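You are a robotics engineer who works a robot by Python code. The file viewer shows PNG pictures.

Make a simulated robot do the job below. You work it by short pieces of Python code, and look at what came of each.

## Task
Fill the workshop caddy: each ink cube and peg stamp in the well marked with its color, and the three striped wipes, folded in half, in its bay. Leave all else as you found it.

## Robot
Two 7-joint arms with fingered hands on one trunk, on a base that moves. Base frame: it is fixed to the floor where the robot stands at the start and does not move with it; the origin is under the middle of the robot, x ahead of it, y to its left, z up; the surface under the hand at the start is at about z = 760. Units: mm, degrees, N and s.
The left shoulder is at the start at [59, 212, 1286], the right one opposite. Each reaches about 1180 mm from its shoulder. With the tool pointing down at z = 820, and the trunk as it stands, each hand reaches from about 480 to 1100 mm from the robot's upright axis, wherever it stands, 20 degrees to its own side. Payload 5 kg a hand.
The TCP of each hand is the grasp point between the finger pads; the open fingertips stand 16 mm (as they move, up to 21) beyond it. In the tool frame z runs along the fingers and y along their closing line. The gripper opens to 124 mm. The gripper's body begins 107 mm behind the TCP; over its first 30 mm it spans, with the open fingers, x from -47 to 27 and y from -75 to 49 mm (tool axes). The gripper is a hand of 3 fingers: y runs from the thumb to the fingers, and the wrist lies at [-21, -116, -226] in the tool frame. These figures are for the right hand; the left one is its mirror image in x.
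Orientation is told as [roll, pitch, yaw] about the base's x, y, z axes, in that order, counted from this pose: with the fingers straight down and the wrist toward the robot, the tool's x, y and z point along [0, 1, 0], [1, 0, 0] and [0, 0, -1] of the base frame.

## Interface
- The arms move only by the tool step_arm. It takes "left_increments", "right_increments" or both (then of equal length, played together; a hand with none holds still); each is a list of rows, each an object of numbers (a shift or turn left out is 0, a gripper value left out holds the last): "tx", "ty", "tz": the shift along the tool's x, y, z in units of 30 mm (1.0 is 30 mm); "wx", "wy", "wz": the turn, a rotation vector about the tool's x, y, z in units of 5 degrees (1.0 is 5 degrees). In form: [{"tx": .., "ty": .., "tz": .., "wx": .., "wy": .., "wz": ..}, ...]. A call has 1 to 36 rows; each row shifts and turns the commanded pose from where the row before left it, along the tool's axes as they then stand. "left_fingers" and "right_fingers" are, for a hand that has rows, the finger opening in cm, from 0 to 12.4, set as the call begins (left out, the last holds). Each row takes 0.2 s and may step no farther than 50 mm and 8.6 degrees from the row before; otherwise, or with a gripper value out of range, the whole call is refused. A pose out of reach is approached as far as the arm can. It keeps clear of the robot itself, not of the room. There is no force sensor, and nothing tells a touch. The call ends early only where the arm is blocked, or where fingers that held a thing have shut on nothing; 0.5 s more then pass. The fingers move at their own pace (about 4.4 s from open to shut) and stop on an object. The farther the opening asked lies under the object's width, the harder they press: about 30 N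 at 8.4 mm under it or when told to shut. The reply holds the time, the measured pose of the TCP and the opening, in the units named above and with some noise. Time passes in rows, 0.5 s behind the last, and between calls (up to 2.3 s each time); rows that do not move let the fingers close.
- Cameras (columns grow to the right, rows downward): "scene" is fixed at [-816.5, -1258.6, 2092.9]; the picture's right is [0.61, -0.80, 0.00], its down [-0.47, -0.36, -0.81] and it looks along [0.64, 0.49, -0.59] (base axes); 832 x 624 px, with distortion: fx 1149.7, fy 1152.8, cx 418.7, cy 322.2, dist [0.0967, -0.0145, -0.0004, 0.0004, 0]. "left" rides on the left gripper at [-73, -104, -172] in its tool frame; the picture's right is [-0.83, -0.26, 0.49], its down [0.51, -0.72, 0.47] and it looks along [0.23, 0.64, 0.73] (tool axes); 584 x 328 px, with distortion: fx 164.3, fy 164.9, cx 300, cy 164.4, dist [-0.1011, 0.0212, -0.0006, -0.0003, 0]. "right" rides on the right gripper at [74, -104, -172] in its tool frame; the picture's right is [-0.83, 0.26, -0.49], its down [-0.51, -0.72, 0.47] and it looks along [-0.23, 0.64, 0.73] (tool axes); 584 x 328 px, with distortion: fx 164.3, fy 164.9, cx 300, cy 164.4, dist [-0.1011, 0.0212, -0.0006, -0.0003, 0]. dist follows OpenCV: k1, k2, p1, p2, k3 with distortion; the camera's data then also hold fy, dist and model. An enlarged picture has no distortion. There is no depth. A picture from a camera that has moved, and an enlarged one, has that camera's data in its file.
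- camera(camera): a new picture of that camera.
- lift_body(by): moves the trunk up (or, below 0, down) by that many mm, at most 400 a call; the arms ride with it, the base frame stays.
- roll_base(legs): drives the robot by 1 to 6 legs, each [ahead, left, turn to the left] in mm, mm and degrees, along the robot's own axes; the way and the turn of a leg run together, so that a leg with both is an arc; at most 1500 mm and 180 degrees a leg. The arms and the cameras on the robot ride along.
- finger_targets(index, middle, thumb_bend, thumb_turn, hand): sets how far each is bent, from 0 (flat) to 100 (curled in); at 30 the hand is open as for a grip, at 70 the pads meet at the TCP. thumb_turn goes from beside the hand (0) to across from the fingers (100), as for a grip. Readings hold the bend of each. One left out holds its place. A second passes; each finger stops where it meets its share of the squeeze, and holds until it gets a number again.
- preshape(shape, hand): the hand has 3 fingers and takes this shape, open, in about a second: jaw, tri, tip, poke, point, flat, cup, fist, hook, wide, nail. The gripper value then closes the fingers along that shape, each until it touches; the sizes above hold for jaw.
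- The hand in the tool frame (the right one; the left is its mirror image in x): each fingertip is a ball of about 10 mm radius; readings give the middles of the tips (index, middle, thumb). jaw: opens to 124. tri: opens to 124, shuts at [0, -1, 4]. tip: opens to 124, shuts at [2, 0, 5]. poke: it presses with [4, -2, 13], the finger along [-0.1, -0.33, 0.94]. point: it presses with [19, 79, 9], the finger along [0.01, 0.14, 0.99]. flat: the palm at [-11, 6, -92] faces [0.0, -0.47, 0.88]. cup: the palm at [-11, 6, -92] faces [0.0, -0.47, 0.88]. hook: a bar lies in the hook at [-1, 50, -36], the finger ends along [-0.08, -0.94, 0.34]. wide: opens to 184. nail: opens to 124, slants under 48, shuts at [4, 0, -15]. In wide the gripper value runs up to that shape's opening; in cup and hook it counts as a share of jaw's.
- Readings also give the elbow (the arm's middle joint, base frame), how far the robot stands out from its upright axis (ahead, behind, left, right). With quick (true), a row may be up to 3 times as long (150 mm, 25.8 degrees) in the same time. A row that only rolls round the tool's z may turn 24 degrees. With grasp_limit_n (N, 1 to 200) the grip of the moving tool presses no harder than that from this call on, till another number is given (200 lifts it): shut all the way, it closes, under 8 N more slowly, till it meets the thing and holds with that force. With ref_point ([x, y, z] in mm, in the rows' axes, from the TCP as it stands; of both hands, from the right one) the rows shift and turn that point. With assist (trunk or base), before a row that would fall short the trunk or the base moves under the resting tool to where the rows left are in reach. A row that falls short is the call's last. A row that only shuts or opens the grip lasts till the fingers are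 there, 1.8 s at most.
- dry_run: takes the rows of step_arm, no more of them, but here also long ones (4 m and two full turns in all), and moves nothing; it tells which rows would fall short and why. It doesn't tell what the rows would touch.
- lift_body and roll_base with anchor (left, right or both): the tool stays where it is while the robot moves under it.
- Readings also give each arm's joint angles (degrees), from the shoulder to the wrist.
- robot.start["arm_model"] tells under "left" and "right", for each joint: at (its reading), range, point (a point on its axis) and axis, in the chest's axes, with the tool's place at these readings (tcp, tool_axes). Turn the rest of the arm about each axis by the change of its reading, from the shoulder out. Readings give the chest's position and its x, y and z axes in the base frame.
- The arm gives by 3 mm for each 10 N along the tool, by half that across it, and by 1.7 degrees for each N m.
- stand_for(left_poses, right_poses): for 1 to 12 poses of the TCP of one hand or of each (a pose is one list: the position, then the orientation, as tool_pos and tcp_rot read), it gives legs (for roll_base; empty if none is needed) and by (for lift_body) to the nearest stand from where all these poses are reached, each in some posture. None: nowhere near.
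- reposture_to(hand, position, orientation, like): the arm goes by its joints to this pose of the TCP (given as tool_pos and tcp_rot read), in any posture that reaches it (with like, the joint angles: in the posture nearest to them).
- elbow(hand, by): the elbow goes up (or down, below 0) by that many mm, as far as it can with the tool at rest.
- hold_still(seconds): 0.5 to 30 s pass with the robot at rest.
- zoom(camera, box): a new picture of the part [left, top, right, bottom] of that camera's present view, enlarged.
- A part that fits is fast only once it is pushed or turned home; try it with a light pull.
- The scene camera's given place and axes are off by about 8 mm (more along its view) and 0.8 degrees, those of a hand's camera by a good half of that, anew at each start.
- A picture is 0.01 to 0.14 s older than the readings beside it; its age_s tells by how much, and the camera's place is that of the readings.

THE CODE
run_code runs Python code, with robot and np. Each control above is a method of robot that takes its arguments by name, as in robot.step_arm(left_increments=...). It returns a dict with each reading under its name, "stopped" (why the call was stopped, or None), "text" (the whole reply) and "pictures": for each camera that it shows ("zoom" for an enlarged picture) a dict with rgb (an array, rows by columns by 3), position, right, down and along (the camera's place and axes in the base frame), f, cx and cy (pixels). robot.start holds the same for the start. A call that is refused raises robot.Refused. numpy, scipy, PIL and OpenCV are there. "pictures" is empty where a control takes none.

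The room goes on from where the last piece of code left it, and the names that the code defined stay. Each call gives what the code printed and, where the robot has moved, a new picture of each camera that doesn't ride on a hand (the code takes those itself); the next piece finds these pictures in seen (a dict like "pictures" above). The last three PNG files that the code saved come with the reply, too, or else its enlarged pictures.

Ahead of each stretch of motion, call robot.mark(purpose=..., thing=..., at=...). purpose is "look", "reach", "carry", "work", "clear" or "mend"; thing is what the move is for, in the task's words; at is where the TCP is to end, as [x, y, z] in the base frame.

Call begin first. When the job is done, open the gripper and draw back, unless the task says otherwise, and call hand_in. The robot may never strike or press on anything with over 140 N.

Request:
begin()

```text
The code runs in /workdir/runs/start0.
clock: 0.0
left_tool_pos: [600.3, 10.4, 916.1]
left_tcp_rot: [0.3, 0.2, -0.3]
left_width: 123.8
left_shape: jaw
left_bend: [30.0, 30.0, 30.0, 97.0]
left_fingertips: [[-8.8, 70.8, 4.4], [15.2, 72.3, 4.5], [-0.3, -72.7, 2.0]]
left_joint angles: [74.7, 34.2, -68.9, 125.8, 26.2, -97.6, 73.9]
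left_elbow: [393.9, 453.2, 1040.2]
right_tool_pos: [422.4, -552.5, 995.4]
right_tcp_rot: [-0.3, -0.1, 0.0]
right_width: 123.6
right_shape: jaw
right_bend: [30.0, 30.0, 30.0, 97.0]
right_fingertips: [[8.2, 70.4, 3.5], [-16.5, 72.3, 5.9], [-0.3, -71.7, 1.8]]
right_joint angles: [32.9, 129.5, -53.5, 131.9, 18.5, -8.0, 93.8]
right_elbow: [31.1, -599.0, 1566.9]
trunk travel left (down, up): [-476.0, 87.0]
robot x, y, heading: [1.7, 1.4, 0.1]
stands out: [700.0, 260.0, 540.0, 690.0]
chest position: [41.2, -0.0, 1293.5]
chest axes: [[0.9218, 0.0, -0.3876], [0.0, 1.0, 0.0], [0.3876, 0.0, 0.9218]]
at 0 s; pictures: scene
```

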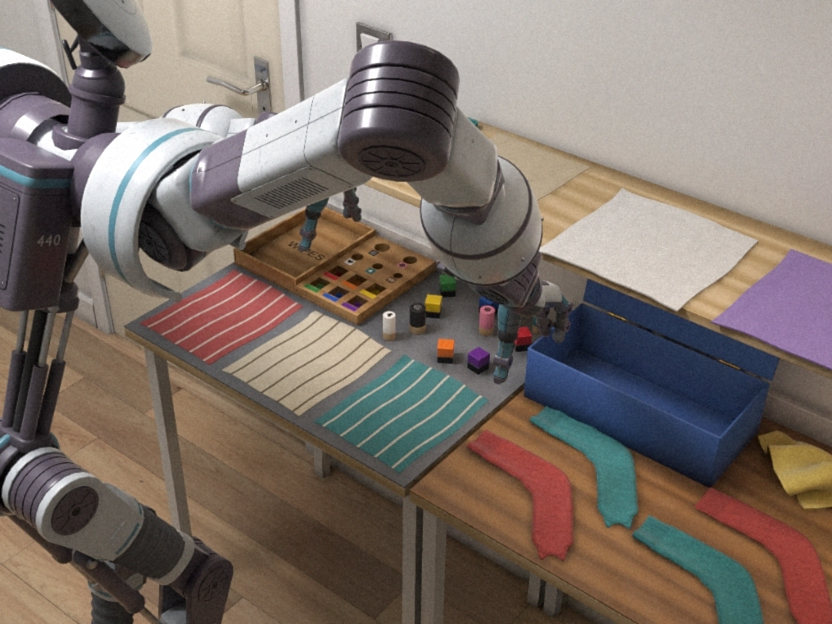

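```python
from PIL import Image
import json
print(robot.start.keys())
print(robot.start["arm_model"])
def save(p,name,scale=1):
    im=Image.fromarray(p['rgb'])
    if scale!=1: im=im.resize((int(im.width*scale),int(im.height*scale)),Image.LANCZOS)
    im.save(name)
S0=robot.start['pictures']['scene']
print({k:v for k,v in S0.items() if k!='rgb'})
z1=robot.zoom(camera='scene',box=[220,190,460,340])['pictures']['zoom']
print({k:v for k,v in z1.items() if k!='rgb'},z1['rgb'].shape)
save(z1,'z1.png')
L0=robot.camera(camera='left')['pictures']['left']; save(L0,'l0.png',2)
R0=robot.camera(camera='right')['pictures']['right']; save(R0,'r0.png',2)
print({k:v for k,v in L0.items() if k!='rgb'})
```

```text
dict_keys(['stopped', 'text', 'clock', 'left_tool_pos', 'left_tcp_rot', 'left_width', 'left_shape', 'left_bend', 'left_fingertips', 'left_joint angles', 'left_elbow', 'right_tool_pos', 'right_tcp_rot', 'right_width', 'right_shape', 'right_bend', 'right_fingertips', 'right_joint angles', 'right_elbow', 'trunk travel left (down, up)', 'robot x, y, heading', 'stands out', 'chest position', 'chest axes', 'pictures', 'arm_model'])
{'left': {'at': [74.7, 34.16, -68.87, 125.76, 26.2, -97.63, 73.93], 'range': [[-66.0, 170.0], [-23.0, 147.0], [-147.0, 147.0], [2.0, 144.0], [-164.0, 164.0], [-115.0, 115.0], [-172.0, 172.0]], 'point': [[20.0, 127.9, 0.0], [20.0, 211.7, 0.0], [134.5, 292.3, -31.3], [423.4, 452.6, -96.9], [462.2, 317.9, -56.8], [468.4, 31.3, 32.5], [515.8, 31.3, 4.7]], 'axis': [[0.0, -1.0, 0.0], [0.2639, 0.0, 0.9646], [-0.7982, -0.5615, 0.2184], [-0.0509, -0.2983, -0.9531], [-0.0207, 0.9544, -0.2977], [-0.4865, -0.2697, -0.831], [-0.8629, -0.0002, 0.5053]], 'slides': [False, False, False, False, False, False, False], 'tcp': [662.0, 10.3, -131.1], 'tool_axes': [[0.0036, 1.0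, 0.0064], [0.9229, -0.0057, 0.3851], [0.3851, 0.0045, -0.9229]]}, 'right': {'at': [32.86, 129.5, -53.5, 131.88, 18.48, -7.98, 93.81], 'range': [[-66.0, 170.0], [-23.0, 147.0], [-147.0, 147.0], [2.0, 144.0], [-164.0, 164.0], [-115.0, 115.0], [-172.0, 172.0]], 'point': [[20.0, -128.0, 0.0], [20.0, -211.7, 0.0], [-29.5, -322.5, 76.7], [-115.1, -599.2, 248.5], [16.3, -613.1, 186.8], [272.4, -572.8, 35.3], [320.0, -573.0, 7.7]], 'axis': [[0.0, -1.0, 0.0], [-0.84, 0.0, -0.5425], [-0.3451, -0.7716, 0.5343], [0.4263, 0.3783, 0.8217], [0.8529, 0.1344, -0.5044], [0.4998, 0.0685, 0.8634], [0.8656, -0.0041, -0.5007]], 'slides': [False, False, False, False, False, False, False], 'tcp': [467.0, -552.6, -127.3], 'tool_axes': [[0.0025, 1.0, -0.0039], [0.9208, -0.0008, 0.3899], [0.3899, -0.0046, -0.9208]]}}
{'position': array([ -816.5, -1258.6,  2092.9]), 'right': array([ 0.6054, -0.7959,  0.    ]), 'down': array([-0.4684, -0.3562, -0.8085]), 'along': array([ 0.6435,  0.4895, -0.5885]), 'f': 1149.7, 'cx': 418.7, 'cy': 322.2, 'fy': 1152.8, 'dist': array([ 0.0967, -0.0145, -0.0004,  0.0004,  0.    ]), 'model': 'radial', 'age_s': 0.055}
{'position': array([ -816.5, -1258.6,  2092.9]), 'right': array([ 0.6054, -0.7959,  0.    ]), 'down': array([-0.4684, -0.3562, -0.8085]), 'along': array([ 0.6435,  0.4895, -0.5885]), 'f': 3994.5, 'cx': 688.5, 'cy': 511.4, 'age_s': 0.055} (627, 832, 3)
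{'position': array([ 496.1,  -63.3, 1087.4]), 'right': array([-0.269 , -0.8258, -0.4958]), 'down': array([-0.7202,  0.5142, -0.4656]), 'along': array([ 0.6394,  0.2318, -0.7331]), 'f': 164.3, 'cx': 300.0, 'cy': 164.4, 'fy': 164.9, 'dist': array([-0.1011,  0.0212, -0.0006, -0.0003,  0.    ]), 'model': 'radial', 'age_s': 0.049}
at 0 s; pictures: z1.png, l0.png, r0.png
```

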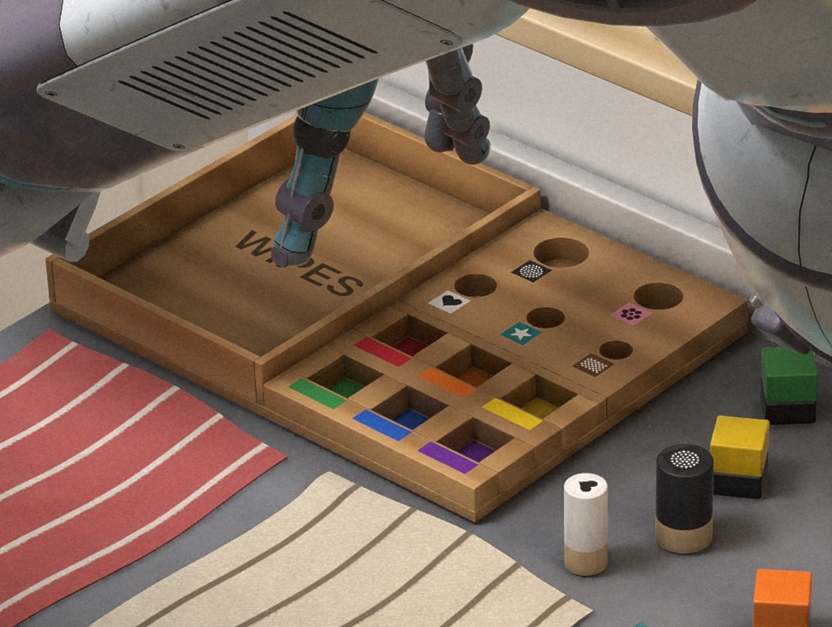

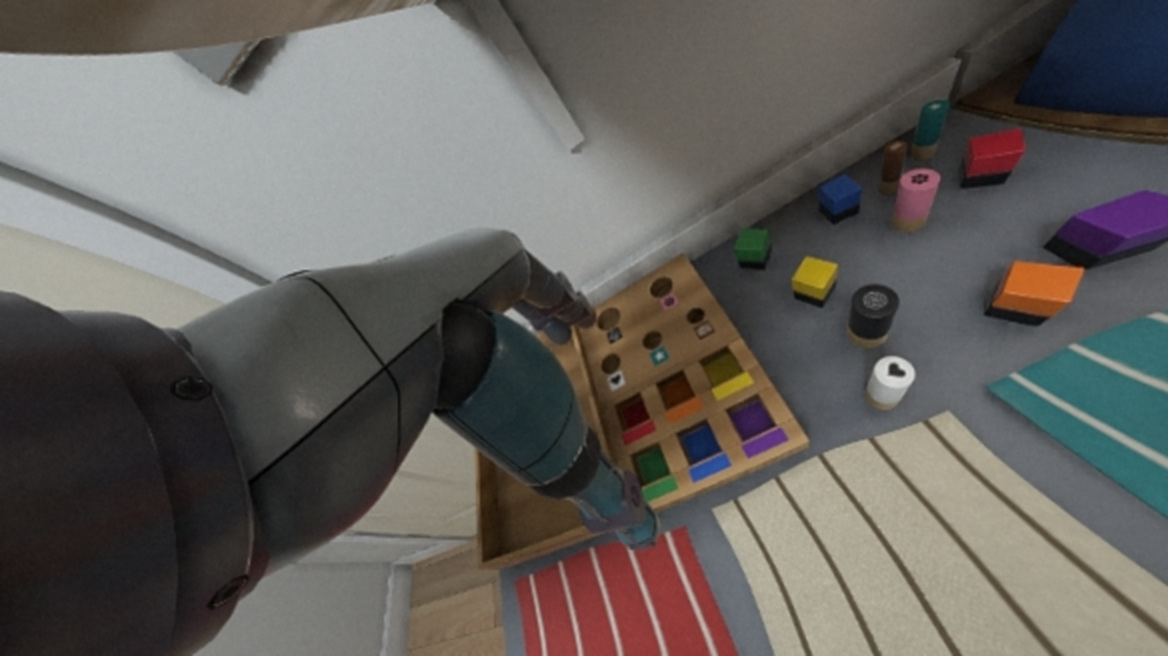

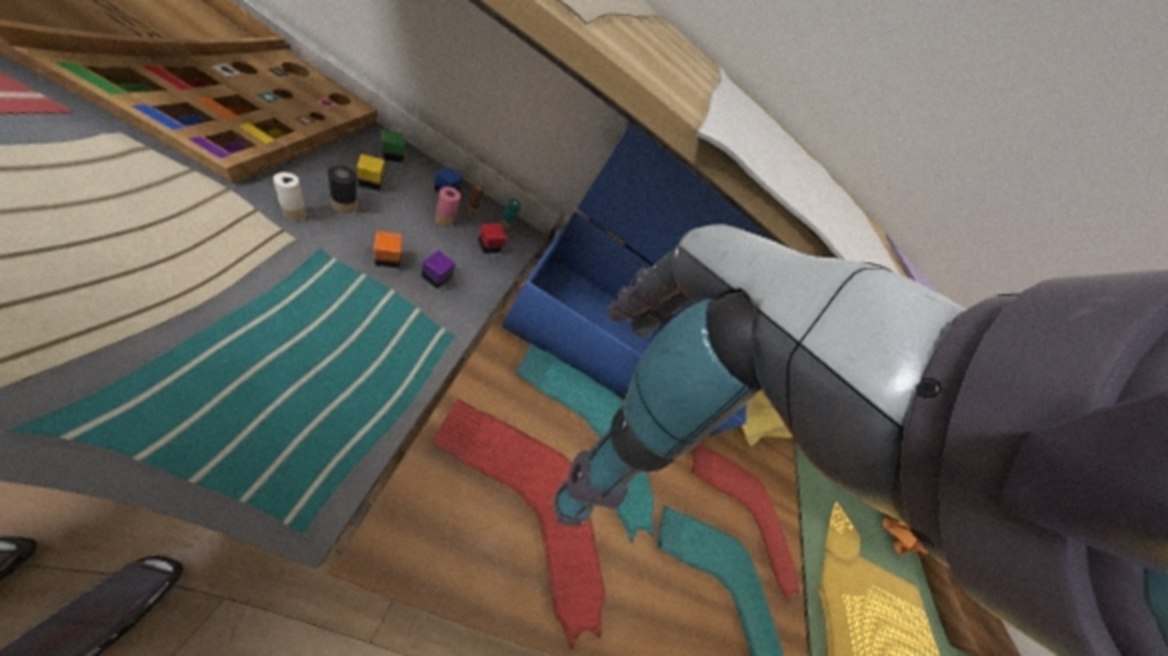

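```python
import cv2
from scipy.spatial.transform import Rotation as Rot
from scipy.optimize import least_squares
np.set_printoptions(precision=1,suppress=True,linewidth=150)
def Rc(p): return np.array([p['right'],p['down'],p['along']],float)
def K(p): return np.array([[p['f'],0,p['cx']],[0,p.get('fy',p['f']),p['cy']],[0,0,1.]])
def ray(p,uv):
    uv=np.array(uv,float).reshape(-1,1,2)
    d=p.get('dist',None)
    if d is None: n=(uv[:,0]-[p['cx'],p['cy']])/[p['f'],p.get('fy',p['f'])]
    else: n=cv2.undistortPointsIter(uv,K(p),np.array(d),None,None,(3,100,1e-10))[:,0]
    v=np.c_[n,np.ones(len(n))]@Rc(p)
    v/=np.linalg.norm(v,axis=1,keepdims=True)
    return v[0] if len(v)==1 else v
def onz(p,uv,z):
    v=ray(p,uv); o=np.array(p['position'],float)
    return o+v*np.expand_dims((z-o[2])/v[...,2],-1)
def proj(p,X):
    X=np.array(X,float).reshape(-1,3); c=(X-p['position'])@Rc(p).T
    d=p.get('dist',None)
    if d is None: d=np.zeros(5)
    u=cv2.projectPoints(c,np.zeros(3),np.zeros(3),K(p),np.array(d,float))[0][:,0]
    return u[0] if len(u)==1 else u
def tri(obs):
    A=np.zeros((3,3));b=np.zeros(3)
    for p,uv in obs:
        v=ray(p,uv);M=np.eye(3)-np.outer(v,v);A+=M;b+=M@p['position']
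    X=np.linalg.solve(A,b)
    return X,[round(float(np.linalg.norm(np.cross(X-p['position'],ray(p,uv)))),1) for p,uv in obs]
def zoom(cam,box,name=None):
    z=robot.zoom(camera=cam,box=[int(b) for b in box])['pictures']['zoom']
    if name: save(z,name)
    return z
zl1=zoom('left',[280,115,420,265],'a.png')
zl2=zoom('left',[355,35,584,215],'b.png')
zs2=zoom('scene',[370,250,550,385],'c.png')
for z in (zl1,zl2,zs2): print({k:v for k,v in z.items() if k!='rgb'},z['rgb'].shape)
```

```text
{'position': array([ 496.1,  -63.3, 1087.4]), 'right': array([-0.3, -0.8, -0.5]), 'down': array([-0.7,  0.5, -0.5]), 'along': array([ 0.6,  0.2, -0.7]), 'f': 331.5, 'cx': 180.3, 'cy': 105.6, 'age_s': 0.049} (327, 584, 3)
{'position': array([ 496.1,  -63.3, 1087.4]), 'right': array([-0.3, -0.8, -0.5]), 'down': array([-0.7,  0.5, -0.5]), 'along': array([ 0.6,  0.2, -0.7]), 'f': 265.5, 'cx': 34.9, 'cy': 236.1, 'age_s': 0.049} (327, 584, 3)
{'position': array([ -816.5, -1258.6,  2092.9]), 'right': array([ 0.6, -0.8,  0. ]), 'down': array([-0.5, -0.4, -0.8]), 'along': array([ 0.6,  0.5, -0.6]), 'f': 5319.8, 'cx': 225.3, 'cy': 335.0, 'age_s': 0.055} (627, 832, 3)
at 0 s; pictures: a.png, b.png, c.png
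```

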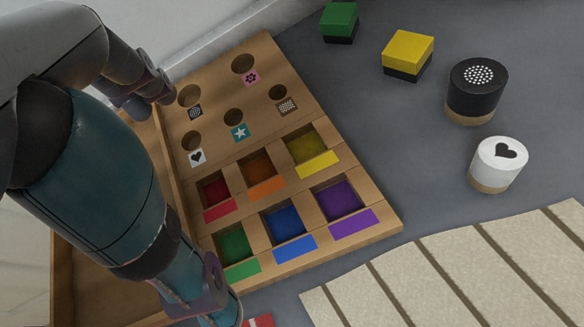

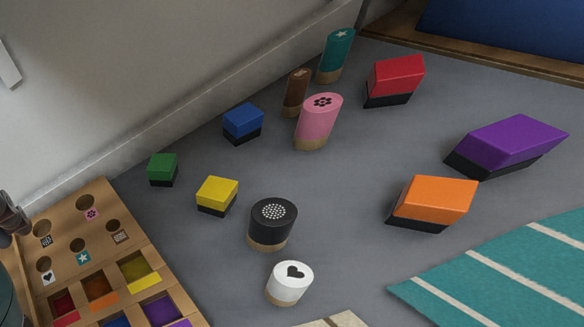

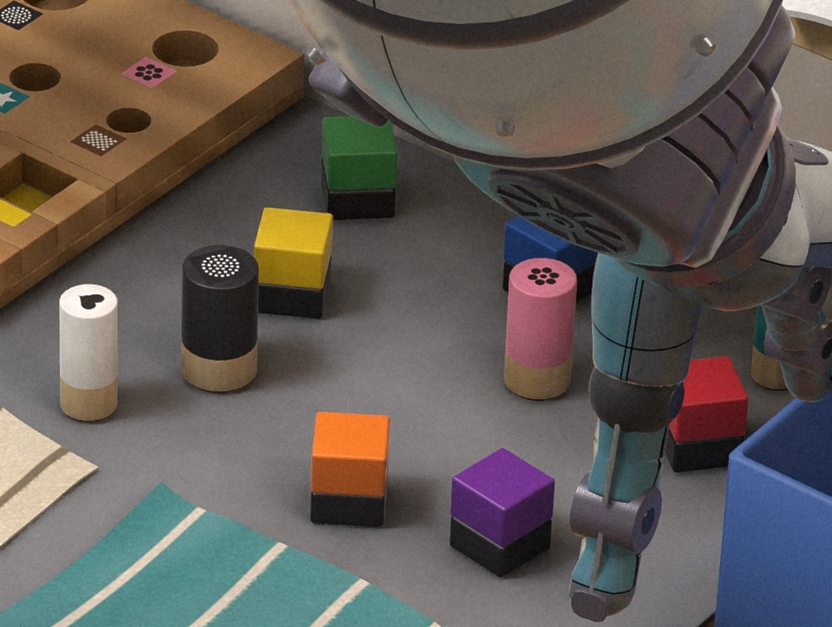

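```python
def grid_xyz(xr,yr,z,res):
    xs=np.arange(xr[1],xr[0],-res); ys=np.arange(yr[1],yr[0],-res)
    Y,X=np.meshgrid(ys,xs)
    return np.stack([X,Y,np.full_like(X,z,dtype=float)],-1)
def projgrid(p,G):
    c=(G-np.array(p['position']))@Rc(p).T
    zz=np.where(c[...,2]>1,c[...,2],np.nan)
    x=c[...,0]/zz;y=c[...,1]/zz
    d=p.get('dist',None)
    if d is not None:
        r2=x*x+y*y;k=1+d[0]*r2+d[1]*r2*r2
        x,y=x*k+2*d[2]*x*y+d[3]*(r2+2*x*x),y*k+d[2]*(r2+2*y*y)+2*d[3]*x*y
    return np.nan_to_num(x*p['f']+p['cx'],nan=-1e4).astype(np.float32),np.nan_to_num(y*p.get('fy',p['f'])+p['cy'],nan=-1e4).astype(np.float32)
def ortho(ps,xr,yr,z,res=0.5,grid=50,name=None):
    G=grid_xyz(xr,yr,z,res); out=np.zeros(G.shape[:2]+(3,),np.uint8); best=np.zeros(G.shape[:2])
    for p in ps:
        u,v=projgrid(p,G);h,w=p['rgb'].shape[:2]
        m=(u>1)&(u<w-2)&(v>1)&(v<h-2)&(p['f']>best)
        im=cv2.remap(p['rgb'],u,v,cv2.INTER_CUBIC);out[m]=im[m];best[m]=p['f']
    raw=out.copy()
    if grid:
        for x in np.arange(np.ceil(xr[0]/grid)*grid,xr[1],grid):
            r=int(round((xr[1]-x)/res));ov=out.copy();cv2.line(ov,(0,r),(out.shape[1],r),(0,255,255),1);out=cv2.addWeighted(ov,.35,out,.65,0);cv2.putText(out,str(int(x)),(2,r-2),0,.4,(255,255,0),1)
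        for y in np.arange(np.ceil(yr[0]/grid)*grid,yr[1],grid):
            c=int(round((yr[1]-y)/res));ov=out.copy();cv2.line(ov,(c,0),(c,out.shape[0]),(0,255,255),1);out=cv2.addWeighted(ov,.35,out,.65,0);cv2.putText(out,str(int(y)),(c+2,12),0,.4,(255,255,0),1)
    if name: Image.fromarray(out).save(name)
    return raw
def tiles(cam,box,mag=4):
    W,H=(832,624) if cam=='scene' else (584,328)
    w,h=W/mag,H/mag
    nx=max(1,int(np.ceil((box[2]-box[0]-w)/(w*.85)))+1);ny=max(1,int(np.ceil((box[3]-box[1]-h)/(h*.85)))+1)
    out=[]
    for x in np.linspace(box[0],max(box[0],box[2]-w),nx):
        for y in np.linspace(box[1],max(box[1],box[3]-h),ny):
            x0=min(max(x,0),W-w);y0=min(max(y,0),H-h)
            out.append(zoom(cam,[x0,y0,x0+w,y0+h]))
    return out
import time;t=time.time()
TS=tiles('scene',[120,180,560,500],4);print(len(TS),time.time()-t)
TL=tiles('left',[230,30,584,328],4);print(len(TL),time.time()-t)
TR=tiles('right',[0,0,330,300],3);print(len(TR),time.time()-t)
_=ortho(TS+[S0],(280,880),(-480,380),760,0.7,name='a.png')
_=ortho(TL+[L0],(280,880),(-480,380),760,0.7,name='b.png')
_=ortho(TR+[R0],(280,880),(-480,380),760,0.7,name='c.png')
```

```text
9 4.258044481277466
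15 7.223215341567993
8 8.795482873916626
at 0 s; pictures: a.png, b.png, c.png
```

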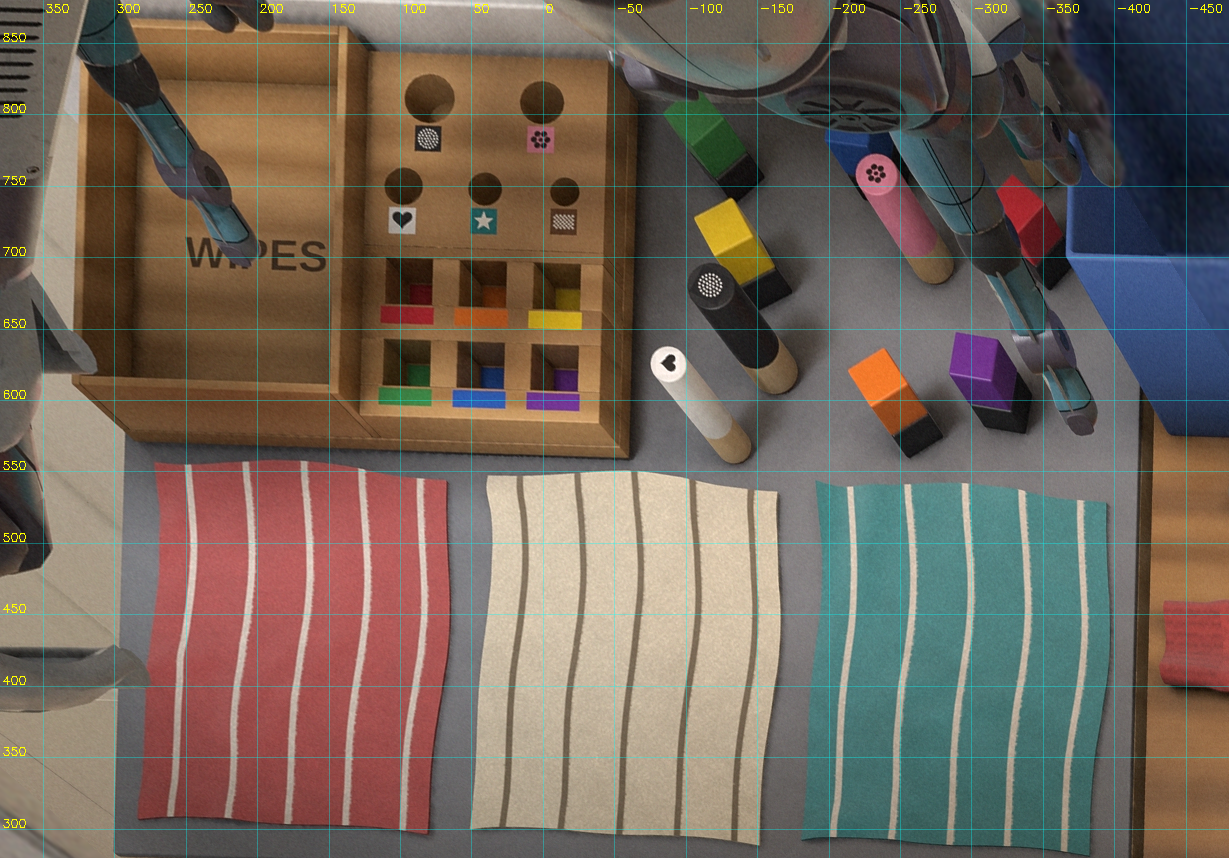

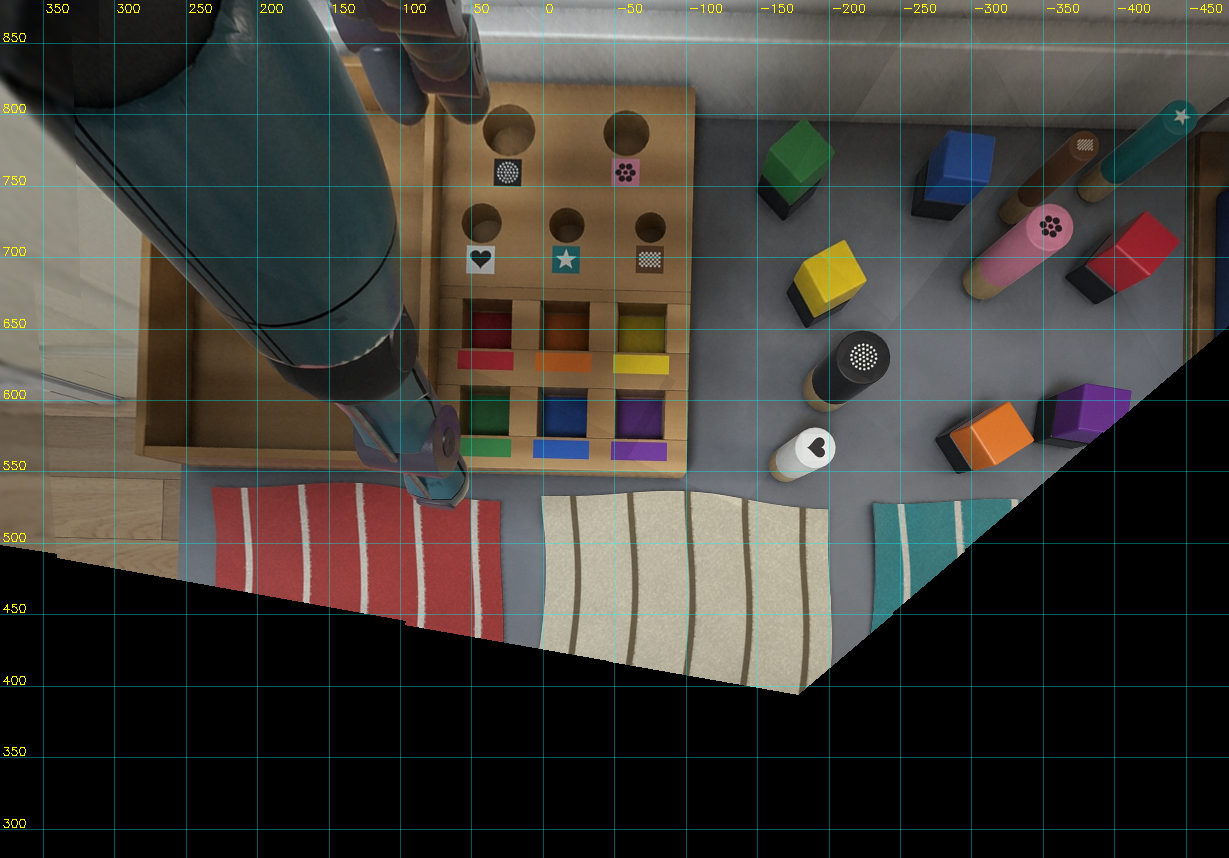

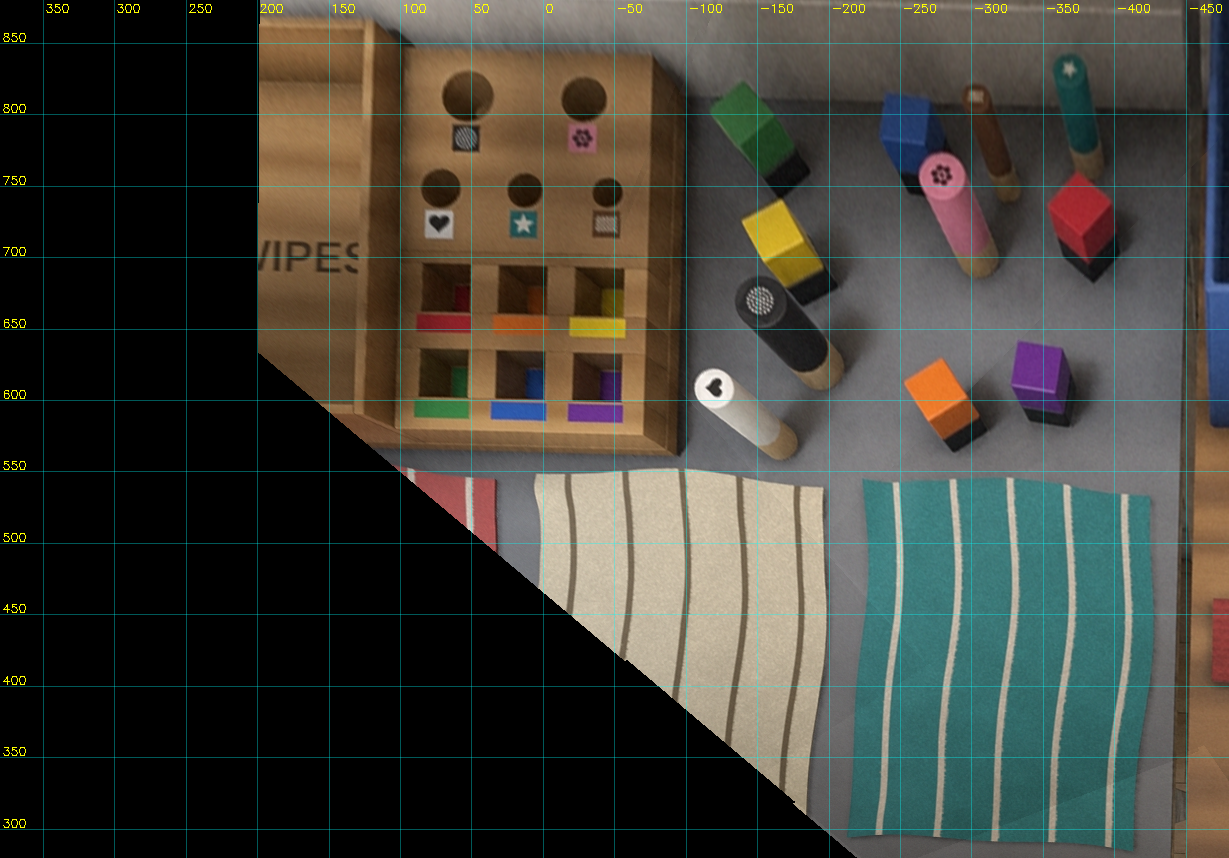

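```python
def o2w(c,r,xr1=880,yr1=380,res=.7,z=760): return np.array([xr1-res*r,yr1-res*c,z])
pts={
'heart':((402,220),(481,260),(439,224)),
'star':((484,221),(566,260),(523,224)),
'brownL':((564,222),(650,260),(606,224)),
'blackL':((428,139),(508,172),(466,138)),
'pinkL':((541,140),(626,172),(582,138)),
'yelL':((555,320),(641,364),(597,327)),
'purL':((553,401),(639,451),(595,412)),
'bluL':((479,399),(561,449),(518,411)),
'redL':((407,315),(486,360),(444,323)),
'cw_fl':((486,476),(541,496),(535,475)),
'cw_fr':((777,492),(828,509),(823,488)),
'rw_fr':((446,481),(500,501),(496,480)),
'rw_fl':((155,463),(212,488),None),
'tw_fl':((816,481),(873,504),(863,479)),
'tw_fr':((1107,503),None,(1150,496)),
'tw_nl':((801,838),None,(847,836)),
'tw_nr':((1089,854),None,(1133,850)),
'whiteT':((668,364),(815,448),(714,388)),
'blackT':((710,285),(863,357),(760,300)),
'pinkT':((876,174),(1050,227),(942,175)),
'tealT':(None,(1181,116),(1070,69)),
'brownT':(None,(1085,145),(975,96)),
'orT':((874,375),(1005,429),(929,384)),
'yeT':((721,223),(836,266),(769,225)),
}
base=[S0,L0,R0]
obs=[(n,i,ray(base[i],proj(base[i],o2w(*uv)))) for n,v in pts.items() for i,uv in enumerate(v) if uv is not None]
names=list(pts)
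def adj(p,d):
    q=dict(p);Rm=Rot.from_rotvec(np.radians(d[3:])).as_matrix()
    q['position']=np.array(p['position'])+d[:3]
    for k in('right','down','along'): q[k]=Rm@p[k]
    return q
def res(x):
    D=x[:18].reshape(3,6);P=x[18:].reshape(-1,3);r=[]
    for n,i,v in obs:
        vv=Rot.from_rotvec(np.radians(D[i,3:])).apply(v);o=base[i]['position']+D[i,:3]
        r+=list(np.cross(P[names.index(n)]-o,vv)/0.5)
    r+=list(D[0,:3]/6)+list(D[0,3:]/.5)+list(D[1,:3]/3.5)+list(D[1,3:]/.35)+list(D[2,:3]/3.5)+list(D[2,3:]/.35)
    g1=[names.index(n) for n in names[:9]];g2=[names.index(n) for n in names[9:17]]
    r+=list((P[g1,2]-P[g1,2].mean())/.3)+list((P[g2,2]-P[g2,2].mean())/.7)
    return np.array(r)
x0=np.r_[np.zeros(18),np.array([o2w(*[u for u in pts[n] if u][-1]) for n in names]).ravel()]
s=least_squares(res,x0);np.set_printoptions(precision=2)
D0=s.x[:18].reshape(3,6);print(D0,s.cost)
P0=dict(zip(names,s.x[18:].reshape(-1,3)))
for n in names: print(n,P0[n])
print(np.abs(s.fun[:len(obs)*3]).max()*.5)
zoom('scene',[480,130,832,400],'a.png');zoom('right',[200,0,480,160],'b.png');zoom('left',[0,0,330,186],'c.png')
```

```text
[[ 3.47 -2.24 -1.35 -0.67 -0.16 -0.13]
 [ 4.48 -0.44  0.22  0.04 -0.28  0.03]
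 [-5.66  1.21  0.24  0.08  0.11  0.06]] 24.68864540503137
heart [686.04  33.77 790.4 ]
star [686.12 -20.69 790.35]
brownL [686.17 -74.32 790.31]
blackL [741.93  16.59 790.34]
pinkL [742.02 -58.83 790.32]
yelL [619.53 -68.46 790.34]
purL [564.28 -67.22 790.38]
bluL [565.21 -17.48 790.39]
redL [621.94  30.52 790.39]
cw_fl [537.56   0.25 766.45]
cw_fr [ 529.03 -197.73  765.79]
rw_fr [534.32  28.18 766.01]
rw_fl [543.63 225.61 766.78]
tw_fl [ 533.29 -227.12  768.08]
tw_fr [ 523.   -424.23  766.3 ]
tw_nl [ 288.46 -215.02  766.6 ]
tw_nr [ 278.99 -412.34  766.54]
whiteT [ 560.18 -168.49  818.11]
blackT [ 612.81 -196.27  818.23]
pinkT [ 688.6  -305.14  817.52]
tealT [ 753.62 -382.11  816.34]
brownT [ 735.95 -325.33  817.39]
orT [ 574.4  -290.25  801.33]
yeT [ 675.61 -188.11  800.36]
1.1118605597073383
at 0 s; pictures: a.png, b.png, c.png
```

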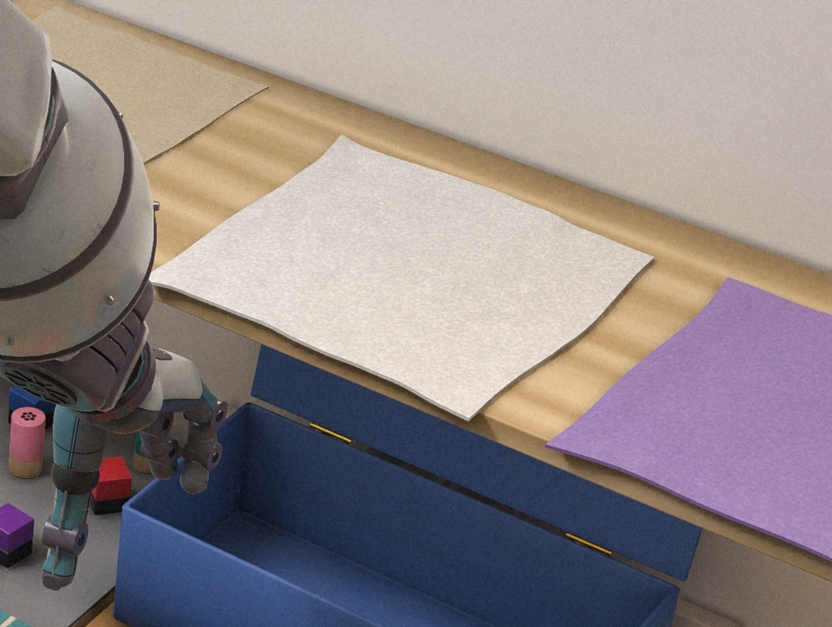

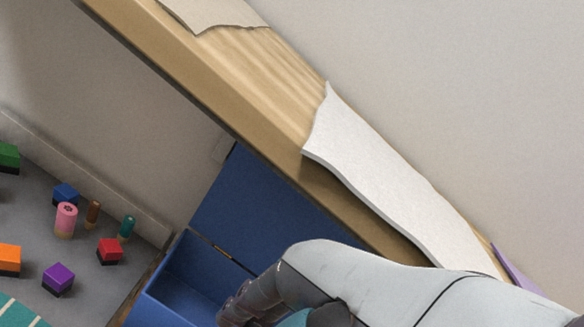

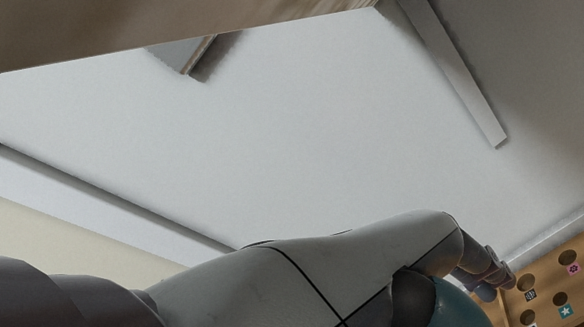

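```python
za=adj(zoom('scene',[480,130,832,400]),D0[0]);zb=adj(zoom('right',[200,0,480,160]),D0[2]);zc=adj(zoom('left',[0,0,330,186]),D0[1])
print(tri([(za,(150,279)),(zb,(302,151))]))
print(tri([(za,(342,136)),(zb,(327,82))]))
S0a,L0a,R0a=[adj(p,d) for p,d in zip(base,D0)]
zt=tri([(za,(150,279)),(zb,(302,151))])[0][2]
for uv in [(470,417),(548,446),(655,258),(268,88),(200,318),(500,425),(700,512)]: print(uv,onz(za,uv,zt-4))
# shelf edge lines in right cam
def onx(p,uv,x):
    v=ray(p,uv);return p['position']+v*(x-p['position'][0])/v[0]
for uv in [(105,0),(300,150),(300,165),(78,0),(300,180)]: print('R',uv,onz(zb,uv,zt-4),onx(zb,uv,570))
for uv in [(0,72),(375,7),(497,148),(400,0)]: print('L',uv,onx(zc,uv,850))
zoom('scene',[330,90,560,260],'a.png');zoom('left',[0,0,420,236],'b.png');save(robot.camera(camera='scene')['pictures']['scene'],'c.png',1.6)
```

```text
(array([ 513.14, -507.12, 1119.07]), [1.0, 1.0])
(array([ 754.24, -518.63, 1124.16]), [1.3, 1.3])
(470, 417) [ 508.57 -746.3  1115.07]
(548, 446) [ 510.48 -798.51 1115.07]
(655, 258) [ 755.79 -760.6  1115.07]
(268, 88) [ 800.17 -430.56 1115.07]
(200, 318) [ 500.13 -554.21 1115.07]
(500, 425) [ 512.38 -765.04 1115.07]
(700, 512) [ 505.18 -899.87 1115.07]
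R (105, 0) [ 502.27 -389.14 1115.07] [ 570.   -357.94 1096.41]
R (300, 150) [ 524.69 -508.14 1115.07] [ 570.   -514.79 1103.9 ]
R (300, 165) [ 502.42 -510.07 1115.07] [ 570.   -521.83 1096.46]
R (78, 0) [ 478.99 -389.11 1115.07] [ 570.   -341.31 1086.5 ]
R (300, 180) [ 483.28 -511.73 1115.07] [ 570.   -529.35 1088.53]
L (0, 72) [ 850.    221.86 1218.81]
L (375, 7) [ 850.    -35.28 1101.88]
L (497, 148) [850.   -57.43 946.78]
L (400, 0) [ 850.    -56.05 1094.04]
at 0 s; pictures: a.png, b.png, c.png
```

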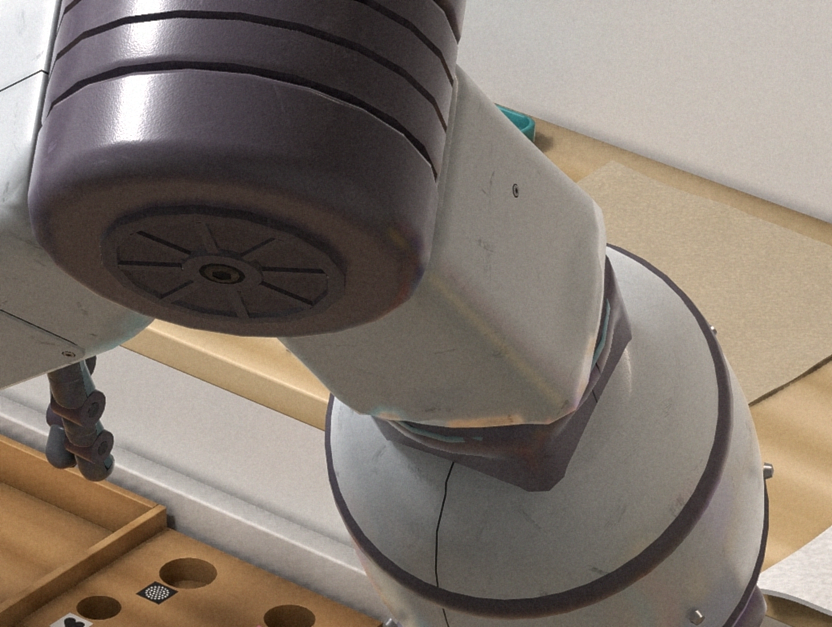

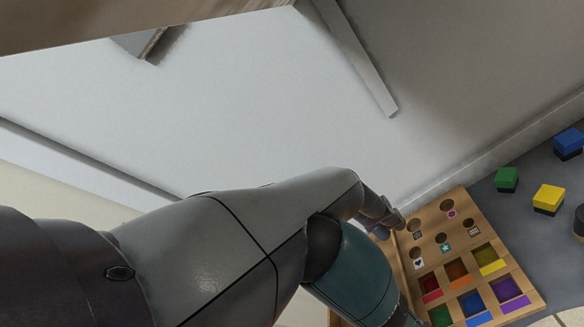

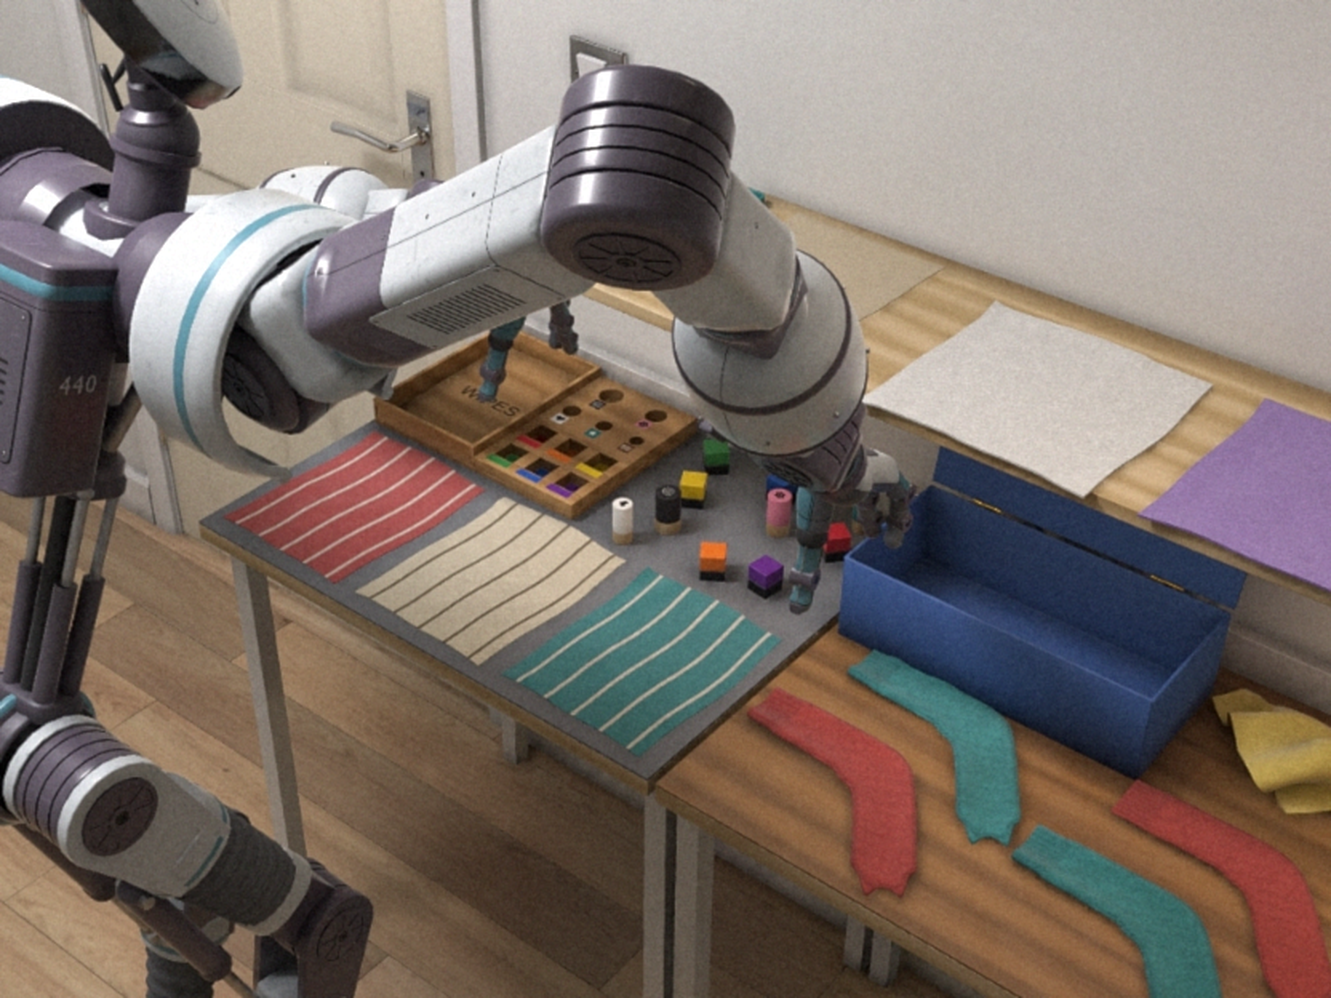

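```python
za=adj(zoom('scene',[330,90,560,260]),D0[0])
for uv in [(545,123),(700,175),(830,222),(520,140),(150,322),(290,362),(330,378)]: print(uv,onz(za,uv,1115))
for uv in [(0,72),(100,55),(200,38),(375,7)]: print('L',uv,onz(zc,uv,1093),onz(zc,uv,1097),onx(zc,uv,820))
TSa=[adj(p,D0[0]) for p in TS];TLa=[adj(p,D0[1]) for p in TL];TRa=[adj(p,D0[2]) for p in TR]
_=ortho(TSa+[S0a],(520,850),(-130,290),790.3,0.33,grid=20,name='a.png')
_=ortho(TLa+[L0a],(530,810),(-130,120),790.3,0.25,grid=20,name='b.png')
_=ortho(TLa+[L0a],(520,850),(-460,-120),801,0.3,grid=20,name='c.png')
print(robot.dry_run(right_increments=[{'tz':1.0}]))
```

```text
(545, 123) [ 826.09 -179.05 1115.  ]
(700, 175) [ 827.02 -273.95 1115.  ]
(830, 222) [ 824.69 -352.41 1115.  ]
(520, 140) [ 802.18 -179.95 1115.  ]
(150, 322) [ 536.49 -150.49 1115.  ]
(290, 362) [ 547.48 -226.12 1115.  ]
(330, 378) [ 547.17 -249.88 1115.  ]
L (0, 72) [ 514.9   -52.04 1093.  ] [ 525.56  -43.33 1097.  ] [ 820.    197.34 1207.55]
L (100, 55) [ 518.88  -52.05 1093.  ] [ 532.49  -43.35 1097.  ] [ 820.    140.36 1181.47]
L (200, 38) [ 526.59  -52.07 1093.  ] [ 545.94  -43.39 1097.  ] [ 820.     79.58 1153.65]
L (375, 7) [ 632.34  -53.01 1093.  ] [ 730.38  -45.02 1097.  ] [ 820.    -37.72 1100.66]
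{'stopped': None, 'text': 'every row is in reach\nright fingertips at the last pose, as now bent (base frame): [[493.0, -544.0, 961.0], [494.0, -569.0, 960.0], [350.0, -553.0, 963.0]]', 'every row is in reach': '', 'right fingertips at the last pose, as now bent (base frame)': [[493.0, -544.0, 961.0], [494.0, -569.0, 960.0], [350.0, -553.0, 963.0]], 'pictures': {}}
at 0 s; pictures: scene, a.png, b.png, c.png
```

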